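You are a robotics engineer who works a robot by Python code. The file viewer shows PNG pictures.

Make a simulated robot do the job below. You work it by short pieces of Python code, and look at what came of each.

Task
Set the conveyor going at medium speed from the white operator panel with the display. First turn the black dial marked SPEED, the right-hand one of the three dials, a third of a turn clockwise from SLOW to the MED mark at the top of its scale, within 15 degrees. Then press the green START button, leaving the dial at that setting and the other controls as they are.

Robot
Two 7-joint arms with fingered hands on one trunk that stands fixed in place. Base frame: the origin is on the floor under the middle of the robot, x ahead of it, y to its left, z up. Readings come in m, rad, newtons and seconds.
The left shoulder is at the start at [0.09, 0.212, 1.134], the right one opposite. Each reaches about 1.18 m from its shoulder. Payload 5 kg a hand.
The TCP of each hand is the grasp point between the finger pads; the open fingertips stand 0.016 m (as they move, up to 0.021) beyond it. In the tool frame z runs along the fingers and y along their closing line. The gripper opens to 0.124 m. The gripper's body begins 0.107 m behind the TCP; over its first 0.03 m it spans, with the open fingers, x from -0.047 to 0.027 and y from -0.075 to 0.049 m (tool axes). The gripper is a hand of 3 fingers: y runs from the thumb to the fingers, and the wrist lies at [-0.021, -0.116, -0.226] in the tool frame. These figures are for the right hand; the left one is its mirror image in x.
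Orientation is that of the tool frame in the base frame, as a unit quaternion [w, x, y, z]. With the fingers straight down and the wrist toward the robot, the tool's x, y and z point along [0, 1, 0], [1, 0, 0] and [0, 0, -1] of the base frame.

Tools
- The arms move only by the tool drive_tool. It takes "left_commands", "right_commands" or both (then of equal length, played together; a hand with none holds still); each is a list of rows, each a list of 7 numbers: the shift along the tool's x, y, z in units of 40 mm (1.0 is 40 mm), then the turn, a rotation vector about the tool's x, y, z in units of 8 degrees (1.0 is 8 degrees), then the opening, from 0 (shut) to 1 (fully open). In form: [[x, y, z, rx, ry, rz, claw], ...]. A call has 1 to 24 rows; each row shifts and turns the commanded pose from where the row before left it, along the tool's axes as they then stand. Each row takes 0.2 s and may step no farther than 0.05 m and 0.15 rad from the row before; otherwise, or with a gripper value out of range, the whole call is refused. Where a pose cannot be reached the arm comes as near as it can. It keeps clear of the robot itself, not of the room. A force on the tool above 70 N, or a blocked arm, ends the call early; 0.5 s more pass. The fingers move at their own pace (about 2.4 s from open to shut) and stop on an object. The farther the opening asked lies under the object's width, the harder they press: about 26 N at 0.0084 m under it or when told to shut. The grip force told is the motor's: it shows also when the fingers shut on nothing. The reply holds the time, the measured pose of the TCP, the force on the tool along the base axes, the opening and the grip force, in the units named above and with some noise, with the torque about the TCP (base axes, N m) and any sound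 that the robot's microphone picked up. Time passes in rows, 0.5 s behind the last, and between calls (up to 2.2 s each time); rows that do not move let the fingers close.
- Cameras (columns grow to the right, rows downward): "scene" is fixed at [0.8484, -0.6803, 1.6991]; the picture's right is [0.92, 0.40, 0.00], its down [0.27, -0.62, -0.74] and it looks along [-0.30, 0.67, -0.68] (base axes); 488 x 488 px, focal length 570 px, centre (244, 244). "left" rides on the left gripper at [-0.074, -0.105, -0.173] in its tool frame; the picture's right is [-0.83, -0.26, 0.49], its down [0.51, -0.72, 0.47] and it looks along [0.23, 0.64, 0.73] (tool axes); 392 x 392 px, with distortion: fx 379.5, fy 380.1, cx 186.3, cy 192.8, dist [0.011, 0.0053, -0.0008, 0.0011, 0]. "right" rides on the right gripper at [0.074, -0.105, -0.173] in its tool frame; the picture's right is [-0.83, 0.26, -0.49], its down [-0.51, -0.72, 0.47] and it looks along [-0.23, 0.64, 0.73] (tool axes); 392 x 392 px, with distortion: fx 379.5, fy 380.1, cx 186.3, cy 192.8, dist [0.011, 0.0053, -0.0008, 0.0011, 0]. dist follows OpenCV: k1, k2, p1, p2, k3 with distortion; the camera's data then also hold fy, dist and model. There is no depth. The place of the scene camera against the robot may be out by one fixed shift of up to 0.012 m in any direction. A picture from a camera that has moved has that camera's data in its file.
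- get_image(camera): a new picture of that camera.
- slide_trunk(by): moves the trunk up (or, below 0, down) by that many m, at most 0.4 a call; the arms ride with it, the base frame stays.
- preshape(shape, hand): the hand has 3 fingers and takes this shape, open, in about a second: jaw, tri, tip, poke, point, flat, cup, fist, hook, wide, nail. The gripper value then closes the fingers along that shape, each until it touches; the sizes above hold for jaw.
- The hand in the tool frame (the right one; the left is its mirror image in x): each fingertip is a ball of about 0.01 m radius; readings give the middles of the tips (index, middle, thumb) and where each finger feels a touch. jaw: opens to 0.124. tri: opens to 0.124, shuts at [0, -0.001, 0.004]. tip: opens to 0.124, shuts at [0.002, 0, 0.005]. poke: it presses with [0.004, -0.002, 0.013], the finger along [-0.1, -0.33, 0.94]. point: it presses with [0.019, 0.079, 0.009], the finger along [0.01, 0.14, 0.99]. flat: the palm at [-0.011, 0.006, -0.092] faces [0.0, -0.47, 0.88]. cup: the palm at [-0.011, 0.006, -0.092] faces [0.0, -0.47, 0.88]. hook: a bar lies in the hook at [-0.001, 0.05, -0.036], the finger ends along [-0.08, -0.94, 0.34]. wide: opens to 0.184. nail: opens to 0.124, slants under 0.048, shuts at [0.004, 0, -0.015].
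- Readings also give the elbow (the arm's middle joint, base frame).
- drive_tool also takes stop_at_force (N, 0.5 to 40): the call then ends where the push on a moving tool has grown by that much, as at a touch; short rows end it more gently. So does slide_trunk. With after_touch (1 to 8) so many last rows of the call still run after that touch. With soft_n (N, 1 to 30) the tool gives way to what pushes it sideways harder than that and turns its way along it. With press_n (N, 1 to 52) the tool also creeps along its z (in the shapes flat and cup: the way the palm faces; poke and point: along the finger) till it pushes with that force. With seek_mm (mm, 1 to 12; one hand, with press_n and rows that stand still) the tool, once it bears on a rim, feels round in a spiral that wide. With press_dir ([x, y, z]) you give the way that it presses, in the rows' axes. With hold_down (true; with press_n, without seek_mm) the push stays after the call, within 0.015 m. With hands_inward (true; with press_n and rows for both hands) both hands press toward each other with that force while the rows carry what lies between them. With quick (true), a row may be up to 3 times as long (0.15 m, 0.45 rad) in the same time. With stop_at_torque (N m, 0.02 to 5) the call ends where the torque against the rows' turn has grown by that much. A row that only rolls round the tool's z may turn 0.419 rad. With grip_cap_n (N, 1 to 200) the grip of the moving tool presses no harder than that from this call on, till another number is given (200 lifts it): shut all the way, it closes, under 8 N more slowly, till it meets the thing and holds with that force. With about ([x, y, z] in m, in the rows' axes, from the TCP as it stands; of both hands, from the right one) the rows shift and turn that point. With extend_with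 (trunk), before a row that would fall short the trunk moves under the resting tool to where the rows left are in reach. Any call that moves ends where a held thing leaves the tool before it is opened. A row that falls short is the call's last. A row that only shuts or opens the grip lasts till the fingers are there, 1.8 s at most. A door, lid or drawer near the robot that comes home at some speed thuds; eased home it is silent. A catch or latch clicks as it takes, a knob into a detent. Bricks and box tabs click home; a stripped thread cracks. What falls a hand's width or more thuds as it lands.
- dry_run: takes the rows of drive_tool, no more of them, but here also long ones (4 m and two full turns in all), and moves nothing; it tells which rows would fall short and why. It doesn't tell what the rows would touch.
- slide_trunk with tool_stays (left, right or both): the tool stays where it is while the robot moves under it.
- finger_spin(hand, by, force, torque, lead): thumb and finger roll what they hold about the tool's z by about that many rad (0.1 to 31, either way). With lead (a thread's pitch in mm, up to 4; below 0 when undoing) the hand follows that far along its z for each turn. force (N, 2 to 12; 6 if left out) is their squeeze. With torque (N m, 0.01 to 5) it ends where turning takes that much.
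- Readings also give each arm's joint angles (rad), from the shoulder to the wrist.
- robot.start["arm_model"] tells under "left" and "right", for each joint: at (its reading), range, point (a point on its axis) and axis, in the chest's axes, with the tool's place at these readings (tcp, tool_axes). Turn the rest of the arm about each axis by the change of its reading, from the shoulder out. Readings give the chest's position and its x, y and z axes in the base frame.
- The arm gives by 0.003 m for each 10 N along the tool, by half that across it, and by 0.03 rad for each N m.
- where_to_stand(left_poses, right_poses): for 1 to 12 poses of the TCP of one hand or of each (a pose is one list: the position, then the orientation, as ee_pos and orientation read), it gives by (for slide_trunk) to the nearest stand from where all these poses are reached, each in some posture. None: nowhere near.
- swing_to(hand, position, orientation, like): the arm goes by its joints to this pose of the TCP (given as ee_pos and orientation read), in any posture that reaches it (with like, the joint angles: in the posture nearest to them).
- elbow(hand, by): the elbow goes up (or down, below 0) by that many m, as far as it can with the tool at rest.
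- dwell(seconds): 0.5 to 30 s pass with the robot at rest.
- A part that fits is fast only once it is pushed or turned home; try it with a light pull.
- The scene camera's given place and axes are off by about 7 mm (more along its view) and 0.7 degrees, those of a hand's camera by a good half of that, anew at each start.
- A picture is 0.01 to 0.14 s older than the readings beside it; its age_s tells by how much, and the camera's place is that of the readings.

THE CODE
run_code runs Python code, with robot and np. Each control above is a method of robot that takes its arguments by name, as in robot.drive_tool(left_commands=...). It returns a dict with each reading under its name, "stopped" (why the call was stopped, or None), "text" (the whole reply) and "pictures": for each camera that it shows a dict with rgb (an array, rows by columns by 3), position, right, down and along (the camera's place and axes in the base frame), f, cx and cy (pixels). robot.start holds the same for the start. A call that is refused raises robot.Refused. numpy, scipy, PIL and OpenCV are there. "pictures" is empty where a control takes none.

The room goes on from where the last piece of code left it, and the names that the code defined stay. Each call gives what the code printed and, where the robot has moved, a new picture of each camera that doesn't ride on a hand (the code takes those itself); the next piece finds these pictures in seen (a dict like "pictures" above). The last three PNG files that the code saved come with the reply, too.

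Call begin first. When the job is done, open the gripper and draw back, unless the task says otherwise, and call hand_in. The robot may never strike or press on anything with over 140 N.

Request:
begin()

```text
The code runs in /workdir/runs/start0.
clock: 0.0
left_ee_pos: [0.7885, 0.1887, 1.3184]
left_orientation: [-0.001, 0.707, 0.707, 0.0]
left_contact_force: [0.8, -0.5, -0.3]
left_moment: [-0.02, 0.04, 0.02]
left_gripper_width: 0.1237
left_gripper_force: 0.1
left_shape: jaw
left_fingertips: [[-0.0091, 0.0704, 0.0045], [0.0159, 0.0708, 0.0053], [0.0004, -0.0723, 0.0025]]
left_joint angles: [2.265, 0.546, -0.752, 1.532, 1.042, -2.009, 0.672]
left_elbow: [0.5053, 0.4388, 1.2038]
right_ee_pos: [0.5098, -0.4075, 1.2637]
right_orientation: [0.0, 0.707, 0.707, 0.0]
right_contact_force: [-0.2, 0.0, 1.2]
right_moment: [0.05, 0.0, 0.0]
right_gripper_width: 0.1238
right_gripper_force: 0.1
right_shape: jaw
right_fingertips: [[0.0089, 0.071, 0.004], [-0.016, 0.0722, 0.0051], [-0.0005, -0.0725, 0.0019]]
right_joint angles: [2.011, 1.271, -0.412, 2.114, -1.56, 2.011, -2.424]
right_elbow: [0.2484, -0.6635, 1.1439]
trunk travel left (down, up): [-0.325, 0.238]
chest position: [0.0732, -0.0002, 1.1438]
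chest axes: [[0.8311, -0.0002, -0.5561], [0.0002, 1.0, 0.0], [0.5561, -0.0001, 0.8311]]
at 0 s; pictures: scene
```

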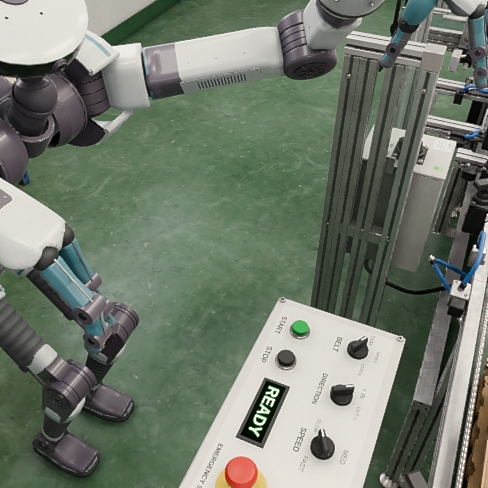

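```python
from PIL import Image
import cv2
print(robot.start.keys())
print(robot.start['arm_model'])
for k,v in robot.start['pictures'].items():
    print(k,{a:b for a,b in v.items() if a!='rgb'})
S0=robot.start['pictures']['scene']
Image.fromarray(S0['rgb']).crop((170,280,430,488)).resize((1040,832),Image.LANCZOS).save('s.png')
r=robot.get_image(camera='right'); print(r.keys()); print(r['text'])
R0=r['pictures']['right']
Image.fromarray(R0['rgb']).resize((784,784),Image.LANCZOS).save('r.png')
l=robot.get_image(camera='left')
L0=l['pictures']['left']
Image.fromarray(L0['rgb']).resize((784,784),Image.LANCZOS).save('l.png')
print({a:b for a,b in R0.items() if a!='rgb'})
```

```text
dict_keys(['stopped', 'text', 'clock', 'left_ee_pos', 'left_orientation', 'left_contact_force', 'left_moment', 'left_gripper_width', 'left_gripper_force', 'left_shape', 'left_fingertips', 'left_joint angles', 'left_elbow', 'right_ee_pos', 'right_orientation', 'right_contact_force', 'right_moment', 'right_gripper_width', 'right_gripper_force', 'right_shape', 'right_fingertips', 'right_joint angles', 'right_elbow', 'trunk travel left (down, up)', 'chest position', 'chest axes', 'pictures', 'arm_model'])
{'left': {'at': [2.26456, 0.54681, -0.75276, 1.53222, 1.04161, -2.00957, 0.67213], 'range': [[-1.15192, 2.96706], [-0.40143, 2.56563], [-2.56563, 2.56563], [0.03491, 2.51327], [-2.86234, 2.86234], [-2.00713, 2.00713], [-3.00197, 3.00197]], 'point': [[0.02, 0.1279, 0.0], [0.02, 0.2117, 0.0], [0.1142, 0.2863, 0.0784], [0.3272, 0.4395, 0.2896], [0.3273, 0.3793, 0.4224], [0.2769, 0.2101, 0.6653], [0.3288, 0.2101, 0.6472]], 'axis': [[0.0, -1.0, 0.0], [-0.6395, 0.0, 0.7688], [-0.6567, -0.5199, -0.5463], [0.7289, -0.6234, -0.283], [0.168, 0.5635, -0.8089], [-0.2049, -0.7826, -0.5878], [-0.9443, 0.0, 0.3292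]], 'slides': [False, False, False, False, False, False, False], 'tcp': [0.4985, 0.1887, 0.5423], 'tool_axes': [[0.0, 1.0, -0.0001], [0.8312, 0.0001, 0.556], [0.556, -0.0001, -0.8312]]}, 'right': {'at': [2.01097, 1.26973, -0.41155, 2.11394, -1.5605, 2.00992, -2.42391], 'range': [[-1.15192, 2.96706], [-0.40143, 2.56563], [-2.56563, 2.56563], [0.03491, 2.51327], [-2.86234, 2.86234], [-2.00713, 2.00713], [-3.00197, 3.00197]], 'point': [[0.02, -0.128, 0.0], [0.02, -0.2117, 0.0], [0.0585, -0.3488, 0.0181], [0.1467, -0.6644, 0.096], [0.1291, -0.6074, 0.2291], [0.0759, -0.4287, 0.4645], [0.1279, -0.4287, 0.4464]], 'axis': [[0.0, -1.0, 0.0], [0.4261, 0.0, -0.9047], [0.2683, -0.955, 0.1263], [-0.9623, -0.2718, -0.0111], [-0.1771, 0.5951, 0.7839], [-0.2164, 0.7535, -0.6209], [0.9443, 0.0, -0.3291]], 'slides': [False, False, False, False, False, False, False], 'tcp': [0.2976, -0.4074, 0.3415], 'tool_axes': [[0.0001, 1.0, 0.0002], [0.8311, -0.0002, 0.5561], [0.5561, 0.0001, -0.8311]]}}
scene {'position': array([ 0.8484, -0.6803,  1.6991]), 'right': array([0.9153, 0.4029, 0.    ]), 'down': array([ 0.2729, -0.6199, -0.7357]), 'along': array([-0.2964,  0.6733, -0.6773]), 'f': 570.5, 'cx': 244.0, 'cy': 244.0, 'age_s': 0.063}
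right {'position': array([ 0.4035, -0.3341,  1.4358]), 'right': array([ 0.2604, -0.8302,  0.4929]), 'down': array([-0.7212, -0.5067, -0.4724]), 'along': array([ 0.642 , -0.2324, -0.7307]), 'f': 379.5, 'cx': 186.3, 'cy': 192.8, 'fy': 380.1, 'dist': array([ 0.011 ,  0.0053, -0.0008,  0.0011,  0.    ]), 'model': 'radial', 'age_s': 0.03}
left {'position': array([0.6849, 0.1157, 1.4929]), 'right': array([-0.2624, -0.8295, -0.4931]), 'down': array([-0.7209,  0.5082, -0.4711]), 'along': array([ 0.6413,  0.2319, -0.7314]), 'f': 379.5, 'cx': 186.3, 'cy': 192.8, 'fy': 380.1, 'dist': array([ 0.011 ,  0.0053, -0.0008,  0.0011,  0.    ]), 'model': 'radial', 'age_s': 0.035}
dict_keys(['stopped', 'text', 'taken', 'pictures'])
taken
{'position': array([ 0.4035, -0.3341,  1.4358]), 'right': array([ 0.2604, -0.8302,  0.4929]), 'down': array([-0.7212, -0.5067, -0.4724]), 'along': array([ 0.642 , -0.2324, -0.7307]), 'f': 379.5, 'cx': 186.3, 'cy': 192.8, 'fy': 380.1, 'dist': array([ 0.011 ,  0.0053, -0.0008,  0.0011,  0.    ]), 'model': 'radial', 'age_s': 0.03}
at 0 s; pictures: s.png, r.png, l.png
```

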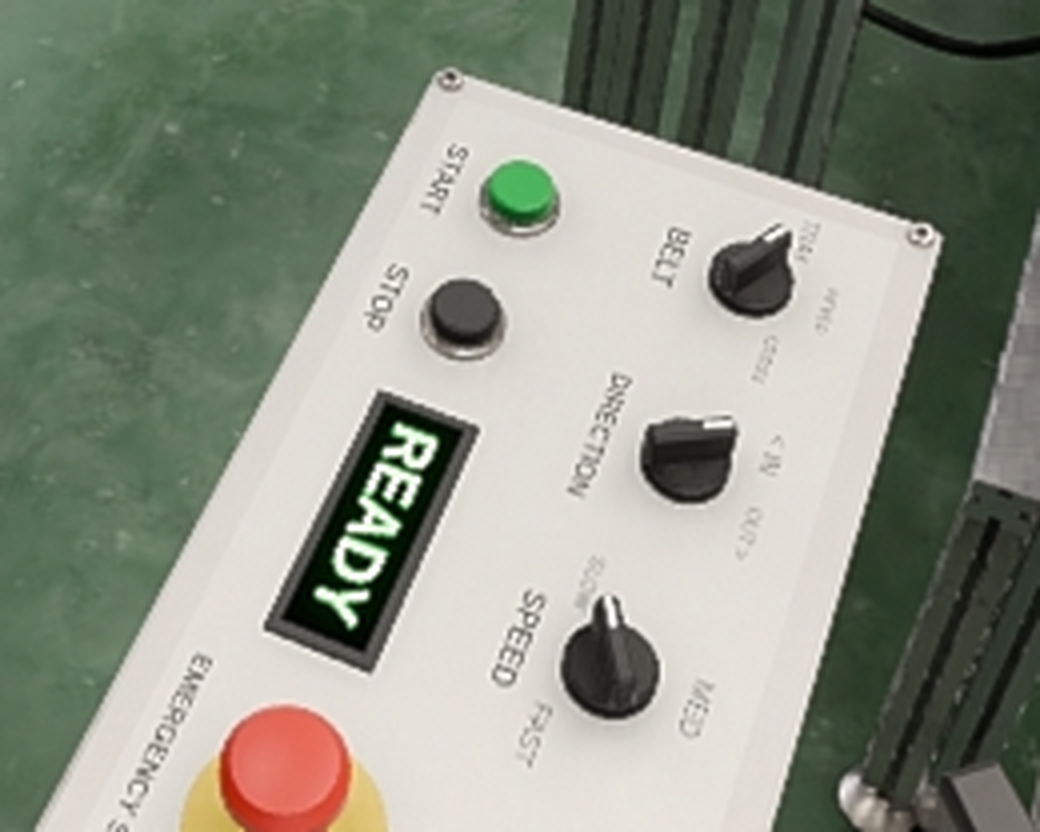

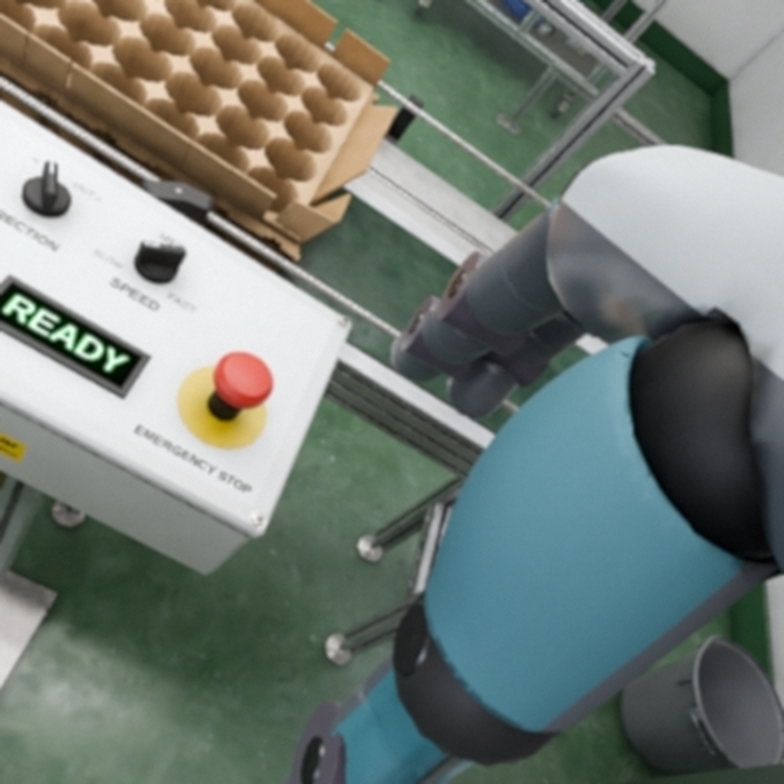

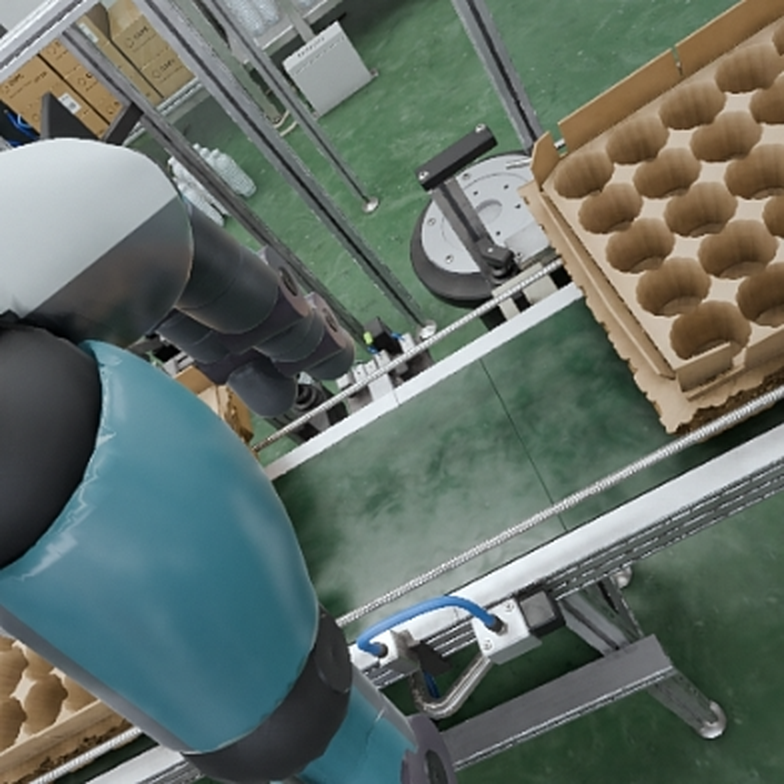

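```python
from scipy.spatial.transform import Rotation as Rot
np.set_printoptions(precision=4,suppress=True)
def ray(P,u,v):
    x=(u-P['cx'])/P['f']; y=(v-P['cy'])/P.get('fy',P['f'])
    if 'dist' in P:
        K=np.array([[P['f'],0,P['cx']],[0,P['fy'],P['cy']],[0,0,1.]])
        x,y=cv2.undistortPoints(np.array([[[u,v]]],float),K,np.array(P['dist']))[0,0]
    d=x*np.array(P['right'])+y*np.array(P['down'])+np.array(P['along'])
    return np.array(P['position']),d/np.linalg.norm(d)
def tri(obs):
    A=np.zeros((3,3));b=np.zeros(3);rs=[]
    for P,u,v in obs:
        o,d=ray(P,u,v);M=np.eye(3)-np.outer(d,d);A+=M;b+=M@o;rs.append((o,M))
    p=np.linalg.solve(A,b)
    return p,np.array([np.linalg.norm(M@(p-o)) for o,M in rs])
def proj(P,p):
    q=np.array(p)-P['position'];c=np.array([q@P['right'],q@P['down'],q@P['along']])
    if 'dist' in P:
        K=np.array([[P['f'],0,P['cx']],[0,P['fy'],P['cy']],[0,0,1.]])
        return cv2.projectPoints(c[None],np.zeros(3),np.zeros(3),K,np.array(P['dist']))[0][0,0]
    return np.array([P['cx']+P['f']*c[0]/c[2],P['cy']+P['f']*c[1]/c[2]])
def sc(u,v): return (S0,170+u/4,280+v/4)
def rc(u,v): return (R0,u/2,v/2)
pts={'speed':((610,670),(157,264)),'dir':((686,460),(46,197)),'estop':((285,757),(244,377)),'d_ur':((372,673),(150,355)),'d_lr':((264,630),(126,396)),'d_ul':((480,428),(10,279))}
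for k,(a,b) in pts.items(): print(k,*tri([sc(*a),rc(*b)]))
```

```text
speed [ 0.7935 -0.2884  0.9794] [0.003 0.003]
dir [ 0.7933 -0.1991  0.9788] [0.0032 0.0032]
estop [ 0.7137 -0.3796  1.0203] [0.0016 0.0016]
d_ur [ 0.7204 -0.32    0.9764] [0.0032 0.0032]
d_lr [ 0.681  -0.3213  0.9778] [0.0031 0.0031]
d_ul [ 0.7193 -0.2157  0.9747] [0.0018 0.0018]
at 0 s; pictures: none, as the robot has not moved
```

```python
def q2R(q): return Rot.from_quat([q[1],q[2],q[3],q[0]])
def R2q(R):
    x,y,z,w=R.as_quat(); return [float(w),float(x),float(y),float(z)]
Rdown=Rot.from_matrix(np.array([[0,1,0],[1,0,0],[0,0,-1.]]).T)
def yawR(a): return Rot.from_euler('z',a,degrees=True)*Rdown
last=dict(robot.start)
def cur(h='right'): return np.array(last[h+'_ee_pos']),q2R(last[h+'_orientation'])
def rows_to(p0,Ra,p1,Rb,g,step=0.03,astep=0.12,n=None):
    dv=(Ra.inv()*Rb).as_rotvec()
    if n is None: n=max(1,int(np.ceil(max(np.linalg.norm(np.array(p1)-p0)/step,np.linalg.norm(dv)/astep))))
    rows=[];R=Ra
    for i in range(n):
        d=R.inv().apply((np.array(p1)-p0)/n)
        rows.append([*map(float,d/0.04),*map(float,np.degrees(dv/n)/8),float(g)])
        R=R*Rot.from_rotvec(dv/n)
    return rows
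def show(r,h='right'):
    global last
    last=r
    R=q2R(r[h+'_orientation']).as_matrix()
    print('stopped',r['stopped'],'pos',np.array(r[h+'_ee_pos']),'yaw %.1f'%np.degrees(np.arctan2(R[1,1],R[0,1])),'z',R[:,2],'F',r[h+'_contact_force'],'M',r[h+'_moment'],'w',r[h+'_gripper_width'],r[h+'_gripper_force'],'\n  j',r[h+'_joint angles'],'elbow',r[h+'_elbow'])
D=np.array([0.7935,-0.288,0.995])
for y in [210,180,150,120,90,60,30,0,-30,-60,-90]:
    r=robot.where_to_stand(right_poses=[[*map(float,D),*R2q(yawR(y))]])
    print(y,r['text'])
p0,Ra=cur()
rows=rows_to(p0,Ra,D,yawR(30),1,n=4)+rows_to(D,yawR(30),D,yawR(-90),1,n=12)
print(robot.dry_run(right_commands=rows)['text'])
```

```text
210 by: 0.0
180 by: 0.0
150 by: 0.0
120 by: 0.0
90 by: 0.0
60 by: 0.0
30 by: 0.0
0 by: 0.0
-30 by: 0.0
-60 by: 0.0
-90 by: 0.0
every row is in reach
right fingertips at the last pose, as now bent (base frame): [[0.803, -0.359, 0.99], [0.778, -0.36, 0.989], [0.794, -0.216, 0.992]]
at 0 s; pictures: scene
```

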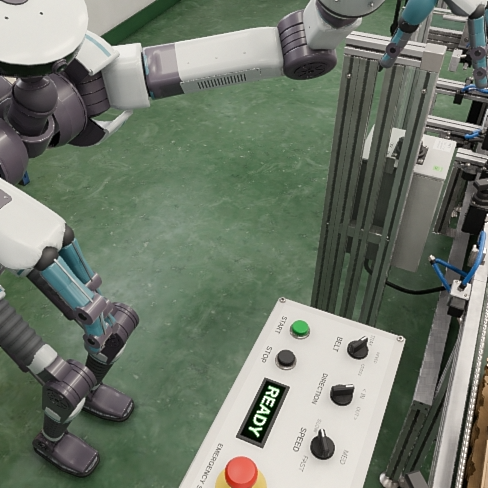

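```python
def move(p,R,g=1,h='right',step=0.03,astep=0.12,n=None,**kw):
    p0,Ra=cur(h)
    rows=rows_to(p0,Ra,np.array(p),R,g,step,astep,n)
    for i in range(0,len(rows),24):
        r=robot.drive_tool(**{h+'_commands':rows[i:i+24]},**kw)
        if r['stopped']: break
    show(r,h); return r
def snap(name,cam='right',s=2.5):
    P=robot.get_image(camera=cam)['pictures'][cam]
    n=P['rgb'].shape[0]
    if name: Image.fromarray(P['rgb']).resize((int(n*s),int(n*s)),Image.LANCZOS).save(name+'.png')
    return P
r=move([0.68,-0.33,1.13],yawR(0))
R1=snap('r1')
r=move([0.64,-0.19,1.13],yawR(0))
R2=snap('r2')
```

```text
stopped None pos [ 0.6808 -0.3294  1.1313] yaw 0.0 z [ 0.  0. -1.] F [-0.3, 0.4, -0.7] M [0.02, 0.0, 0.0] w 0.1238 0.0 
  j [1.915, 1.101, -0.738, 2.044, -1.894, 1.731, -2.384] elbow [0.3271, -0.6267, 1.1044]
stopped None pos [ 0.6384 -0.1899  1.1291] yaw 0.0 z [ 0.  0. -1.] F [-0.5, 1.0, 0.5] M [0.02, 0.02, 0.02] w 0.1238 0.1 
  j [2.082, 0.93, -0.935, 2.197, -1.892, 1.822, -2.051] elbow [0.3965, -0.5794, 1.1378]
at 5 s; pictures: scene, r1.png, r2.png
```

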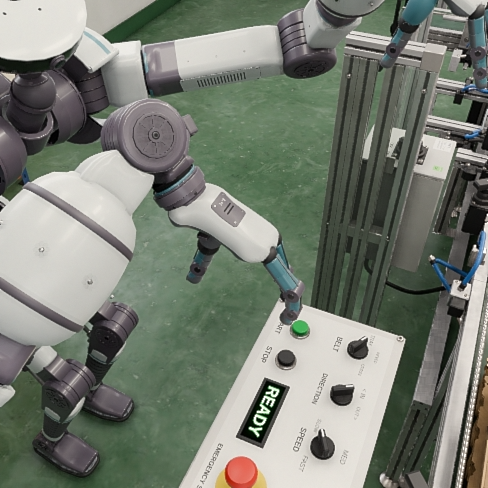

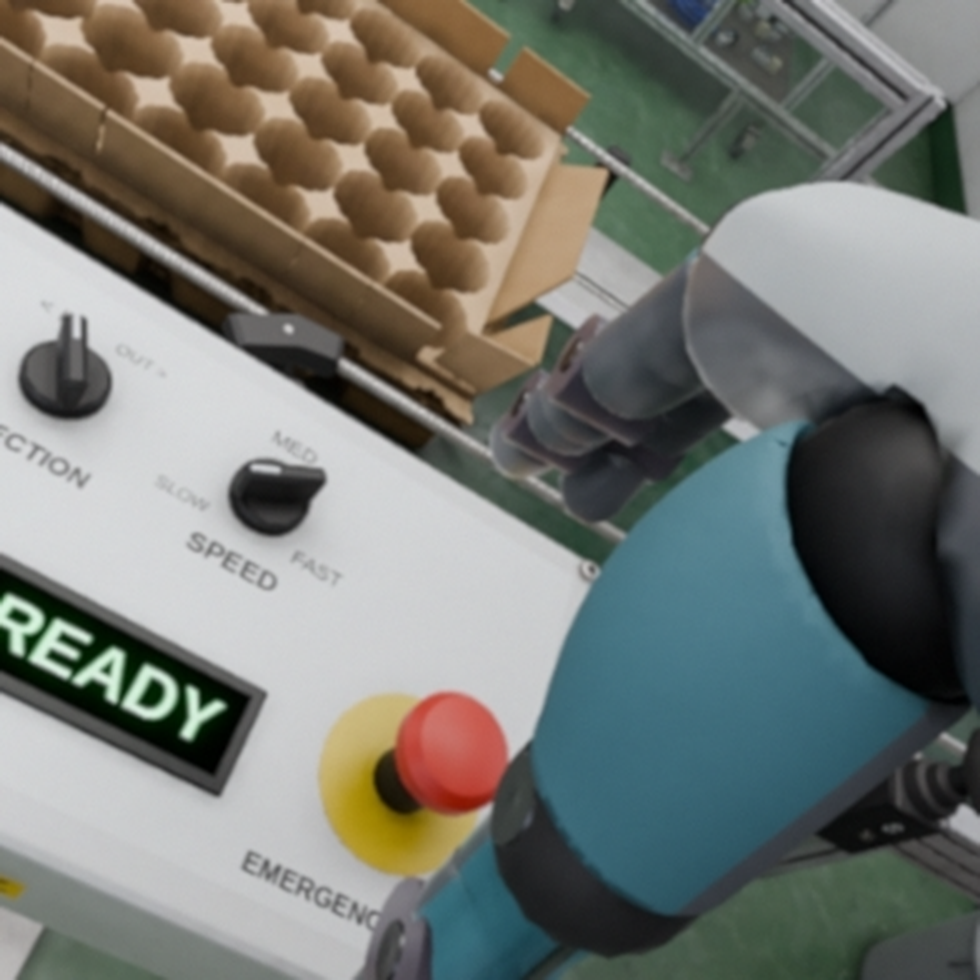

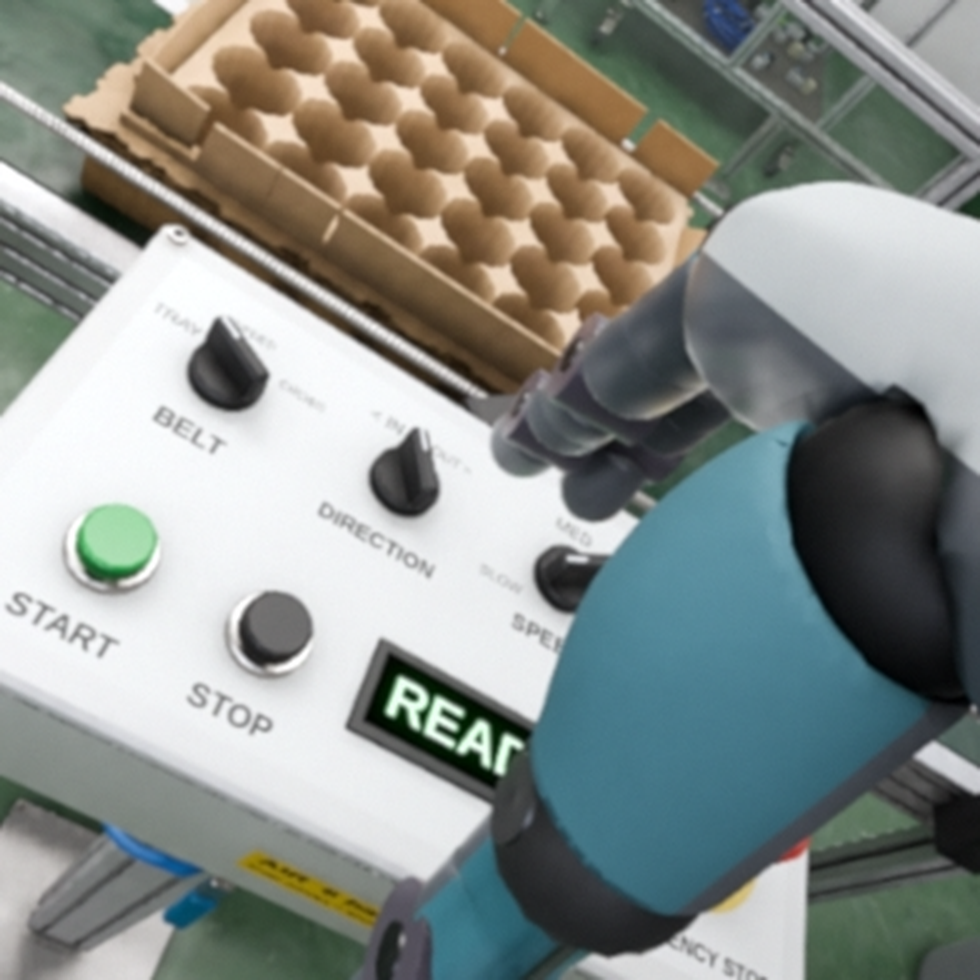

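```python
camoff=np.array([0.074,-0.105,-0.173])
cr=np.array([-0.83,0.26,-0.49]);cd=np.array([-0.51,-0.72,0.47]);ca=np.array([-0.23,0.64,0.73])
def viewpose(T,R,u=95,v=200,dist=0.30):
    d=ca+cr*(u-186.3)/380+cd*(v-192.8)/380; d/=np.linalg.norm(d)
    return np.array(T)-R.apply(camoff+d*dist)
Dp=np.array([0.793,-0.288,0.985])
V={}
for y in [30,-30,-85]:
    p=viewpose(Dp,yawR(y),dist=0.29); print(y,p)
```

```text
30 [ 0.7773 -0.3694  1.054 ]
-30 [ 0.7146 -0.3151  1.054 ]
-85 [ 0.7259 -0.2393  1.054 ]
at 5 s; pictures: none, as the robot has not moved
```

```python
for y in [30,-30,-85]:
    p=viewpose(Dp,yawR(y),dist=0.325)
    r=move(p,yawR(y))
    robot.dwell(seconds=0.5)
    V[y]=snap('v%d'%y)
```

```text
stopped None pos [ 0.7526 -0.3641  1.0855] yaw 27.3 z [ 0.0034 -0.0021 -1.    ] F [-0.2, 0.1, 0.0] M [-0.01, 0.01, -0.02] w 0.1238 0.1 
  j [2.096, 1.18, -1.15, 1.784, -1.597, 1.297, -3.012] elbow [0.301, -0.6422, 1.1475]
stopped None pos [ 0.6974 -0.302   1.0843] yaw -30.4 z [ 0.  0. -1.] F [0.1, 0.8, 0.9] M [0.0, 0.02, -0.04] w 0.1238 0.1 
  j [2.243, 1.059, -1.272, 2.079, -2.014, 1.82, -1.742] elbow [0.3509, -0.6128, 1.1703]
stopped None pos [ 0.7246 -0.2216  1.0849] yaw -85.2 z [ 0.  0. -1.] F [-0.2, 0.0, -0.2] M [0.02, -0.01, 0.02] w 0.1238 0.0 
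  j [2.674, 0.648, -1.897, 1.777, -1.564, 2.016, -0.684] elbow [0.4435, -0.4735, 1.3274]
at 13 s; pictures: scene, v30.png, v-30.png, v-85.png
```

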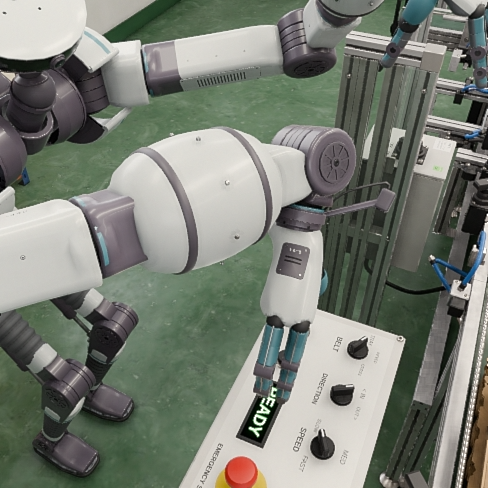

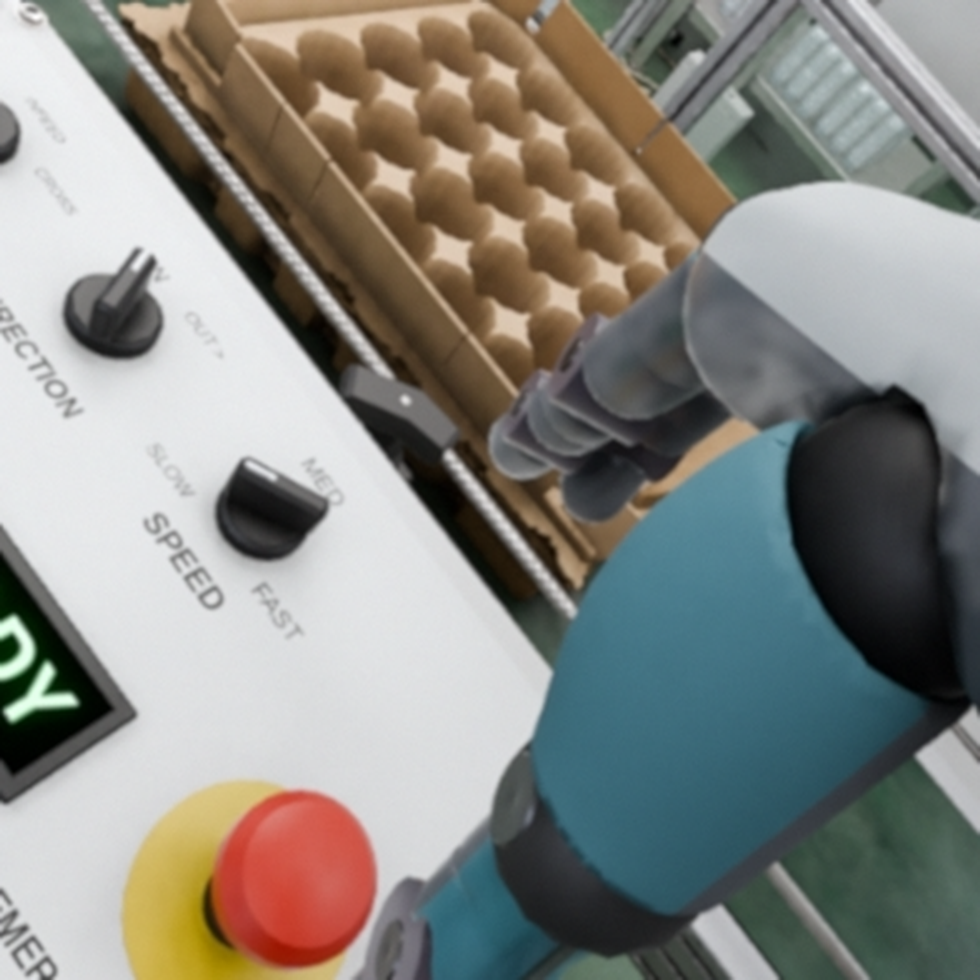

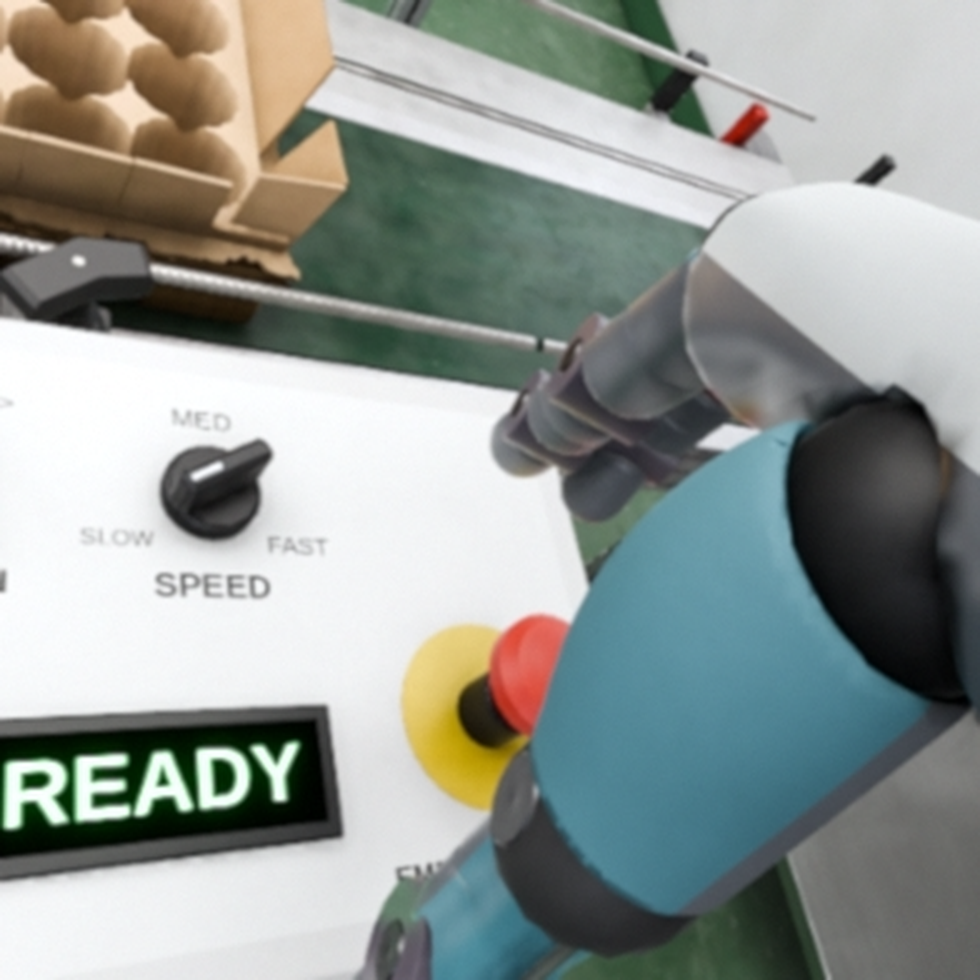

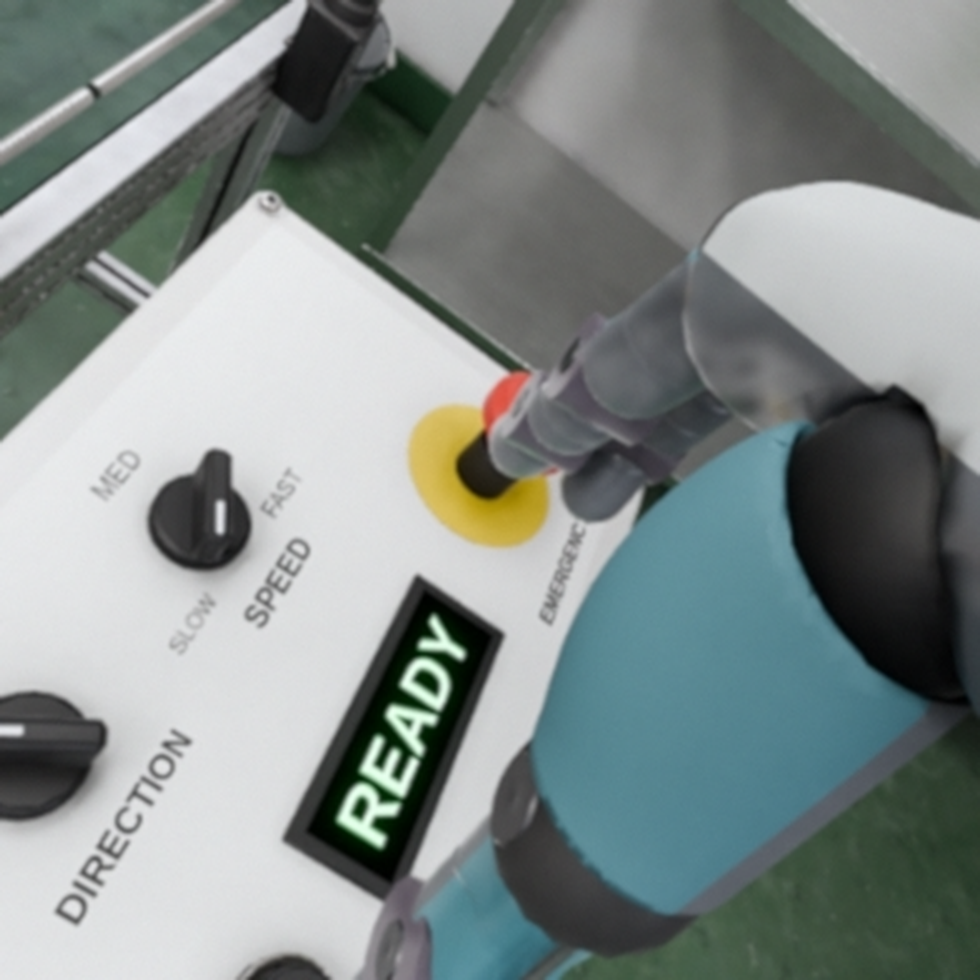

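```python
def crop(P,p,half=35,s=10):
    u,v=proj(P,p);u0=int(round(u-half));v0=int(round(v-half))
    im=Image.fromarray(P['rgb']).crop((u0,v0,u0+2*half,v0+2*half))
    a=np.array(im).astype(float)/255
    a=(a**0.65*255).astype(np.uint8)
    return np.array(Image.fromarray(a).resize((2*half*s,2*half*s),Image.BICUBIC)),(u0,v0)
views={'R1':R1,'v30':V[30],'v-30':V[-30],'v-85':V[-85]}
ims=[];org={}
for k,P in views.items():
    a,o=crop(P,[0.793,-0.288,0.988],half=30,s=8);ims.append(a);org[k]=o
print(org)
Image.fromarray(np.vstack([np.hstack(ims[:2]),np.hstack(ims[2:])])).save('c.png')
# white-line centroid
def wl(P,u,v,rad=7):
    g=P['rgb'].astype(float).mean(2)
    m=(g>130).astype(np.uint8)
    n,lab=cv2.connectedComponents(m,connectivity=4)
    l=lab[int(round(v)),int(round(u))]
    ys,xs=np.nonzero(lab==l)
    return xs.mean(),ys.mean(),len(xs)
for k,(u,v) in {'R1':(265,467),'v30':(260,470),'v-30':(207,472),'v-85':(221,518)}.items():
    print(k,wl(views[k],u/2.5-0.5,v/2.5-0.5))
```

```text
{'R1': (84, 170), 'v30': (77, 178), 'v-30': (67, 166), 'v-85': (62, 169)}
R1 (np.float64(105.33333333333333), np.float64(186.80555555555554), 36)
v30 (np.float64(84.6916875550437), np.float64(227.14488629948286), 44283)
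v-30 (np.float64(82.55384615384615), np.float64(187.93846153846152), 65)
v-85 (np.float64(87.5), np.float64(206.5), 52)
at 13 s; pictures: c.png
```

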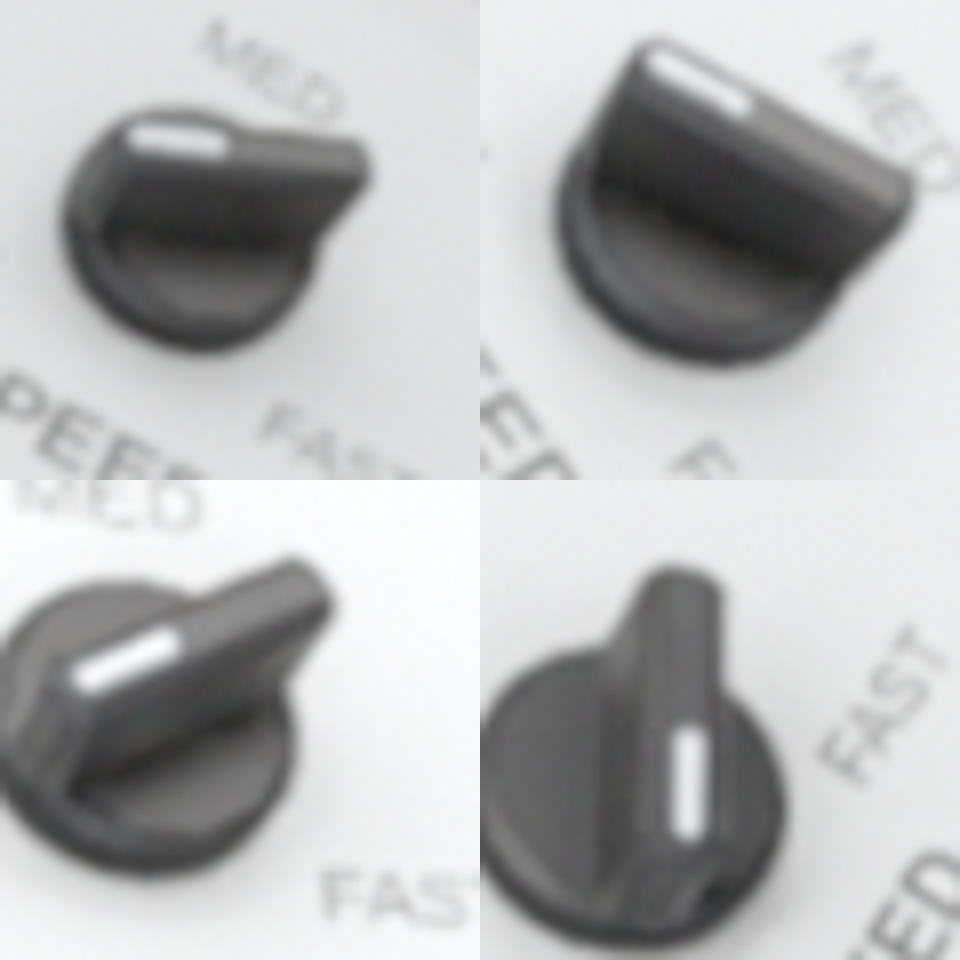

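```python
from scipy.optimize import least_squares
views.update({'R0':R0,'R2':R2})
raw={'R0':(2,{'ur':(150,355),'lr':(126,396),'sFR':(343,322),'dot':(178,190),'SPEED':(135,295),'FAST':(182,302),'SLOW':(108,259)}),
'R1':(2.5,{'ur':(267,693),'lr':(220,796),'sFR':(589,570),'dot':(288,328),'SPEED':(232,562),'FAST':(317,568),'SLOW':(182,493),'MED':(294,447)}),
'R2':(2.5,{'SLOW':(501,579),'MED':(574,532),'ul':(384,639),'sFL':(179,236)}),
'v30':(2.5,{'ur':(136,713),'lr':(5,802),'dot':(405,400),'SPEED':(184,562),'FAST':(277,612),'SLOW':(171,471),'MED':(323,482),'sFL':(30,12)}),
'v-30':(2.5,{'ur':(328,705),'lr':(343,836),'dot':(78,261),'SPEED':(212,586),'FAST':(297,546),'SLOW':(117,537),'MED':(201,420)}),
'v-85':(2.5,{'ur':(418,574),'lr':(505,634),'ul':(282,839),'sFR':(269,202),'SPEED':(278,582),'FAST':(281,492),'SLOW':(192,624),'MED':(116,475)})}
obs=[(k,n,u/s-0.5,v/s-0.5) for k,(s,d) in raw.items() for n,(u,v) in d.items()]
for k,(a,b) in {'R1':((128,136),(229,144)),'v30':((165,57),(272,105)),'v-30':((76,204),(180,161)),'v-85':((208,361),(210,247))}.items():
    obs.append((k,'wo',org[k][0]+a[0]/8-.5,org[k][1]+a[1]/8-.5));obs.append((k,'wi',org[k][0]+b[0]/8-.5,org[k][1]+b[1]/8-.5))
def corr(P,c,e=np.zeros(6)):
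    M=np.array([P['right'],P['down'],P['along']]).T
    Q=dict(P);Q['position']=P['position']+M@(c[:3]+e[:3])
    M2=M@Rot.from_rotvec(c[3:6]+e[3:]).as_matrix()
    Q['right'],Q['down'],Q['along']=M2.T
    return Q
def BA(obs,views):
    names=sorted({o[1] for o in obs});vn=sorted({o[0] for o in obs})
    X0=np.array([tri([(views[k],u,v) for k,m,u,v in obs if m==n])[0] for n in names])
    def f(x):
        c=x[:6];E=x[6:6+6*len(vn)].reshape(-1,6);X=x[6+6*len(vn):].reshape(-1,3)
        Q={k:corr(views[k],c,E[i]) for i,k in enumerate(vn)}
        res=[(proj(Q[k],X[names.index(n)])-[u,v])/0.5 for k,n,u,v in obs]
        return np.r_[np.ravel(res),c[:3]/0.003,c[3:]/0.005,(E[:,:3]/0.0005).ravel(),(E[:,3:]/0.0015).ravel()]
    s=least_squares(f,np.r_[np.zeros(6+6*len(vn)),X0.ravel()],x_scale=0.001)
    X=s.x[6+6*len(vn):].reshape(-1,3)
    print('c',s.x[:6],'rms px',0.5*np.sqrt(np.mean(s.fun[:2*len(obs)]**2)))
    return s.x[:6],dict(zip(names,X)),dict(zip(names,X0))
C,X,X0=BA(obs,views)
for n in X: print(n,X[n],X0[n])
d=X['wo']-X['wi'];print('pointer',np.degrees(np.arctan2(d[1],d[0])))
def onz(P,u,v,z):
    o,d=ray(P,u,v);return o+d*(z-o[2])/d[2]
for y in [-0.05,0,0.05]:
    o,d=ray(S0,395,55);print(o+d*(y-o[1])/d[1])
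```

```text
c [-0.0003 -0.0003 -0.0001  0.0042 -0.0031 -0.0005] rms px 0.23086233934973757
FAST [ 0.7824 -0.3107  0.9744] [ 0.7818 -0.3129  0.9727]
MED [ 0.8296 -0.2795  0.9746] [ 0.8288 -0.2813  0.974 ]
SLOW [ 0.7822 -0.25    0.9741] [ 0.7817 -0.2521  0.9728]
SPEED [ 0.7664 -0.2798  0.9736] [ 0.7659 -0.2819  0.9718]
dot [ 0.9429 -0.25    0.9163] [ 0.9471 -0.2527  0.9102]
lr [ 0.6843 -0.3133  0.9767] [ 0.6833 -0.3152  0.9756]
sFL [ 0.855  -0.0498  0.9765] [ 0.8566 -0.0523  0.9749]
sFR [ 0.856  -0.4313  0.9753] [ 0.8549 -0.4349  0.9731]
ul [ 0.725  -0.2078  0.9754] [ 0.7235 -0.2088  0.9764]
ur [ 0.7244 -0.3131  0.9772] [ 0.7235 -0.315   0.9757]
wi [ 0.7969 -0.2773  1.0005] [ 0.7961 -0.2788  0.9996]
wo [ 0.7909 -0.2669  0.9998] [ 0.7902 -0.2684  0.9988]
pointer 119.92315353349642
[ 0.7559 -0.05    1.4217]
[0.7486 0.     1.3997]
[0.7413 0.05   1.3777]
at 13 s; pictures: none, as the robot has not moved
```

```python
Dc=np.array([0.7985,-0.280])
def overlay(P,ang,half=30,s=8):
    Q=corr(P,C)
    a,o=crop(Q,[*Dc,0.988],half,s);a=a.copy()
    def px(p): return tuple(int(round(t)) for t in (proj(Q,p)+0.5-o)*s)
    for z,col in [(0.9745,(255,0,0)),(0.980,(0,255,0))]:
        for t in np.linspace(0,2*np.pi,40): cv2.circle(a,px([Dc[0]+0.0175*np.cos(t),Dc[1]+0.0175*np.sin(t),z]),1,col,-1)
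    e=np.array([np.cos(np.radians(ang)),np.sin(np.radians(ang))]);n=np.array([-e[1],e[0]])
    cs=[px([*(Dc+i*0.017*e+j*0.004*n),1.0]) for i,j in [(1,1),(1,-1),(-1,-1),(-1,1)]]
    cv2.polylines(a,[np.array(cs)],True,(255,255,0),1)
    return a
ims=[overlay(views[k],120) for k in ['R1','v30','v-30','v-85']]
Image.fromarray(np.vstack([np.hstack(ims[:2]),np.hstack(ims[2:])])).save('c.png')
r=move([0.7985,-0.28,1.09],yawR(-30))
r=robot.preshape(shape='tip',hand='right');show(r);print(r['text'])
```

```text
stopped None pos [ 0.7998 -0.2793  1.0884] yaw -29.3 z [-0.0003  0.0045 -1.    ] F [-0.1, 0.3, 0.6] M [0.0, -0.03, -0.03] w 0.1238 0.1 
  j [2.637, 0.892, -1.82, 1.812, -1.887, 1.515, -1.737] elbow [0.3855, -0.5639, 1.2806]
stopped None pos [ 0.8    -0.279   1.0884] yaw -29.5 z [-0.0003  0.0045 -1.    ] F [-0.4, 0.0, 0.0] M [0.01, -0.01, 0.04] w 0.1162 0.0 
  j [2.637, 0.892, -1.82, 1.812, -1.887, 1.515, -1.735] elbow [0.3855, -0.5639, 1.2806]
clock: 16.5
left_ee_pos: [0.7904, 0.1884, 1.3184]
left_orientation: [-0.001, 0.707, 0.707, 0.0]
left_contact_force: [0.0, -1.0, -0.1]
left_moment: [0.0, 0.01, 0.01]
left_gripper_width: 0.1237
left_gripper_force: 0.0
left_shape: jaw
left_fingertips: [[-0.0091, 0.0704, 0.0045], [0.0159, 0.0708, 0.0053], [0.0004, -0.0723, 0.0025]]
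left_joint angles: [2.26, 0.548, -0.752, 1.534, 1.04, -2.007, 0.672]
left_elbow: [0.5063, 0.4389, 1.2052]
right_ee_pos: [0.8, -0.279, 1.0884]
right_orientation: [-0.002, 0.864, 0.504, 0.001]
right_contact_force: [-0.4, 0.0, 0.0]
right_moment: [0.01, -0.01, 0.04]
right_gripper_width: 0.1162
right_gripper_force: 0.0
right_shape: tip
right_fingertips: [[-0.0002, 0.0716, 0.0029], [-0.0126, -0.0041, -0.0554], [-0.0005, -0.0725, 0.0019]]
right_joint angles: [2.637, 0.892, -1.82, 1.812, -1.887, 1.515, -1.735]
right_elbow: [0.3855, -0.5639, 1.2806]
trunk travel left (down, up): [-0.325, 0.238]
chest position: [0.0736, 0.0002, 1.1464]
chest axes: [[0.8321, 0.0, -0.5546], [0.0, 1.0, -0.0001], [0.5546, 0.0, 0.8321]]
at 17 s; pictures: scene, c.png
```

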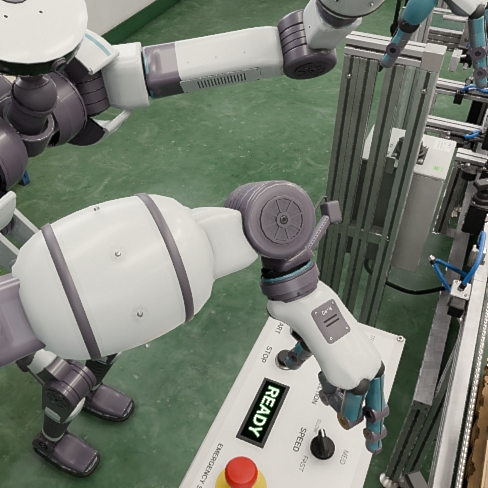

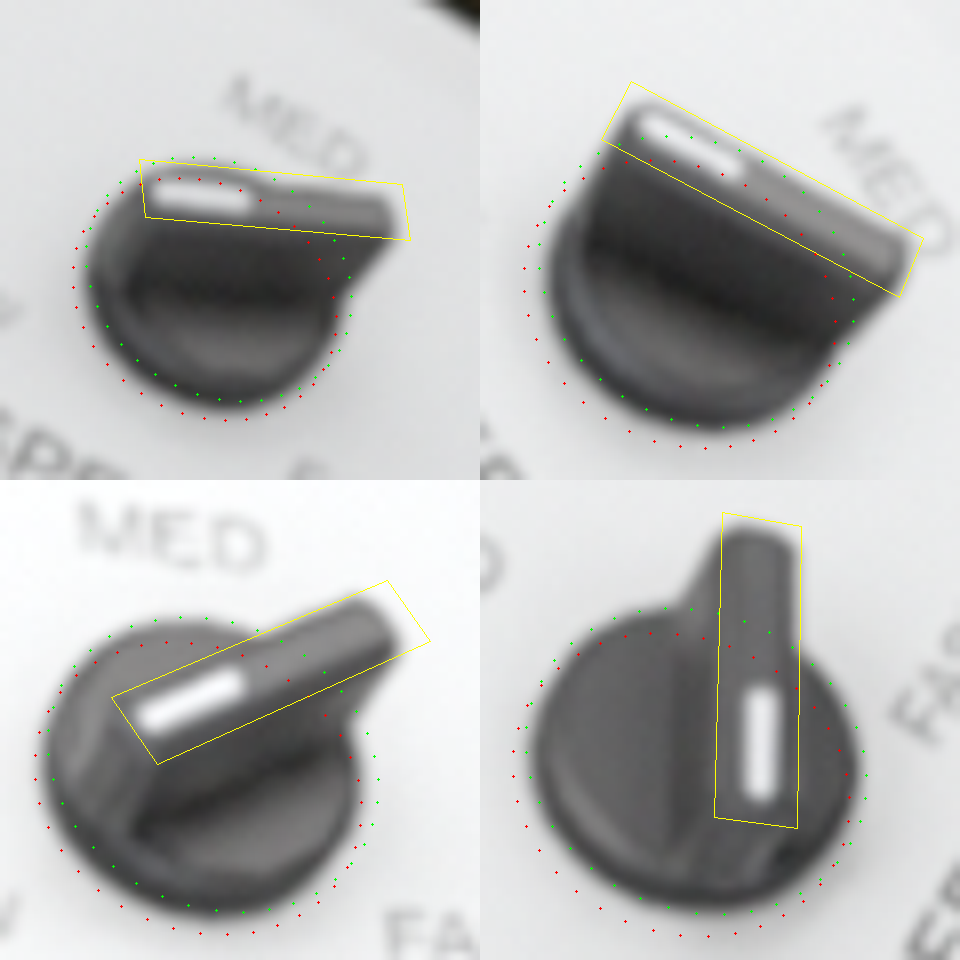

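```python
r=robot.preshape(shape='jaw',hand='right');show(r)
def gpos(y,z,off=0.0045): return np.array([*Dc,z])+yawR(y).apply([off,0,0])
r=move(gpos(30,1.06),yawR(30),g=0.26)
r=robot.drive_tool(right_commands=[[0,0,0,0,0,0,0.26]]*3);show(r);print(r['right_fingertips'])
A1=snap('a1')
```

```text
stopped None pos [ 0.8    -0.279   1.0883] yaw -29.5 z [-0.0003  0.0045 -1.    ] F [1.5, -0.5, 0.3] M [-0.01, -0.01, 0.03] w 0.1176 0.1 
  j [2.637, 0.892, -1.82, 1.812, -1.887, 1.515, -1.735] elbow [0.3855, -0.5639, 1.2806]
stopped None pos [ 0.7956 -0.2769  1.0606] yaw 29.7 z [-0.003  -0.0052 -1.    ] F [0.6, 0.5, -0.7] M [0.03, 0.0, 0.02] w 0.0326 0.0 
  j [2.517, 1.037, -1.719, 1.737, -1.491, 1.068, -2.937] elbow [0.3495, -0.6059, 1.2238]
stopped None pos [ 0.7956 -0.2767  1.0607] yaw 29.7 z [-0.003  -0.0052 -1.    ] F [-0.2, 0.4, 0.1] M [0.02, -0.02, 0.01] w 0.0322 0.0 
  j [2.517, 1.037, -1.719, 1.737, -1.492, 1.068, -2.937] elbow [0.3495, -0.6059, 1.2238]
[[0.0081, 0.0253, 0.0051], [-0.0155, 0.0251, 0.0045], [-0.0002, -0.0275, 0.0035]]
at 23 s; pictures: scene, a1.png
```

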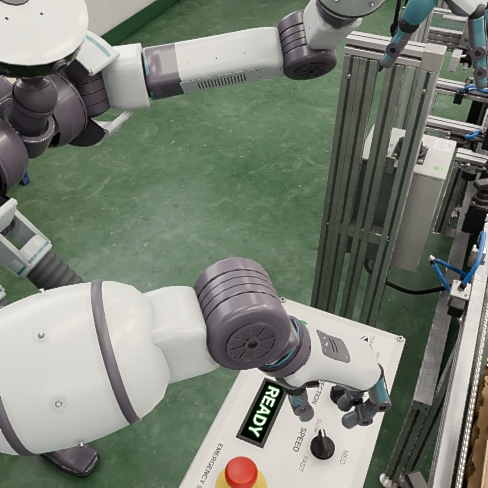

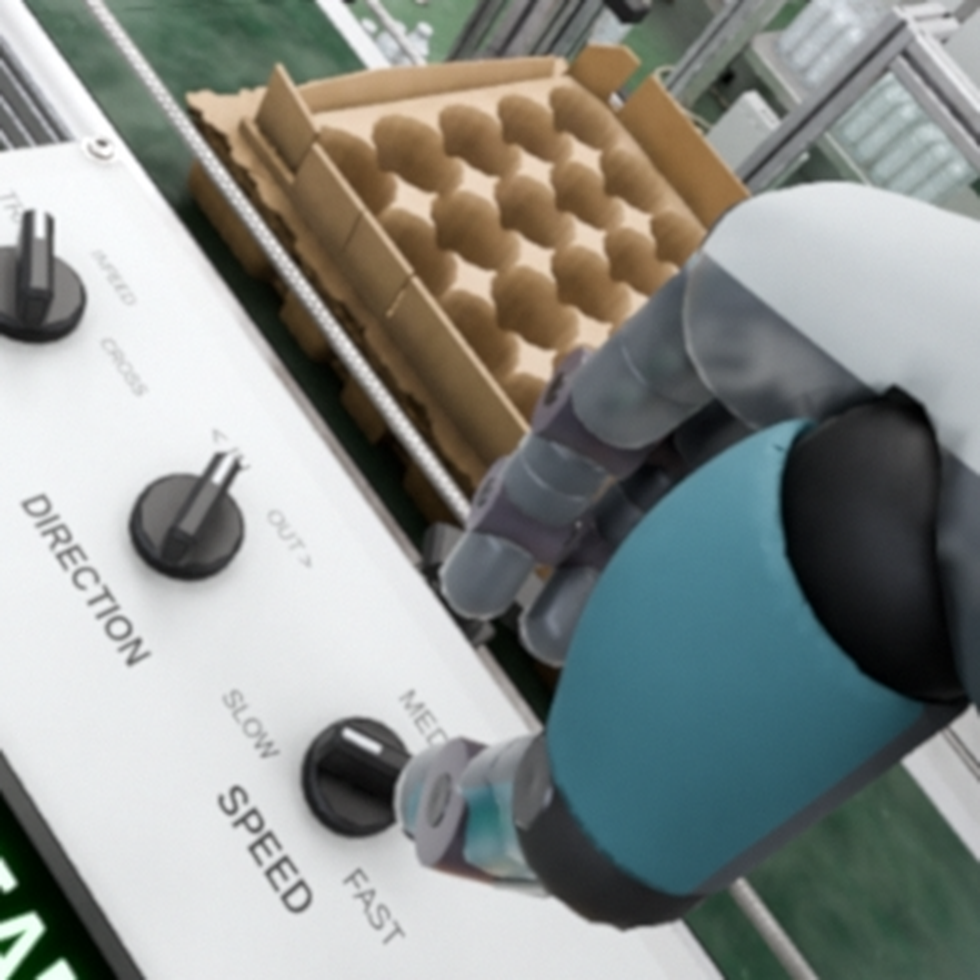

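```python
ov1=overlay(A1,120,half=40,s=6)
r=move(gpos(30,1.02),yawR(30),g=0.26,step=0.01,stop_at_force=5)
r=move(gpos(30,0.999),yawR(30),g=0.26,step=0.004,stop_at_force=4)
print(r['right_fingertips'], [ (k,r[k]) for k in r if 'touch' in k])
A2=snap('a2')
Image.fromarray(np.hstack([ov1,overlay(A2,120,half=40,s=6)])).save('c.png')
```

```text
stopped None pos [ 0.7964 -0.2763  1.0199] yaw 30.2 z [ 0.0035 -0.002  -1.    ] F [-0.5, -0.4, -0.3] M [0.02, 0.01, 0.01] w 0.0322 0.1 
  j [2.457, 1.052, -1.724, 1.763, -1.538, 1.009, -2.932] elbow [0.3471, -0.6107, 1.2068]
stopped None pos [ 0.7961 -0.2742  1.0002] yaw 29.8 z [-0.0042  0.0047 -1.    ] F [-0.6, -0.1, 0.4] M [-0.01, 0.02, -0.01] w 0.0322 0.1 
  j [2.477, 1.051, -1.773, 1.766, -1.532, 0.974, -2.923] elbow [0.3504, -0.6104, 1.2039]
[[0.0081, 0.0253, 0.0051], [-0.0155, 0.0251, 0.0045], [-0.0002, -0.0275, 0.0035]] []
at 26 s; pictures: scene, a2.png, c.png
```

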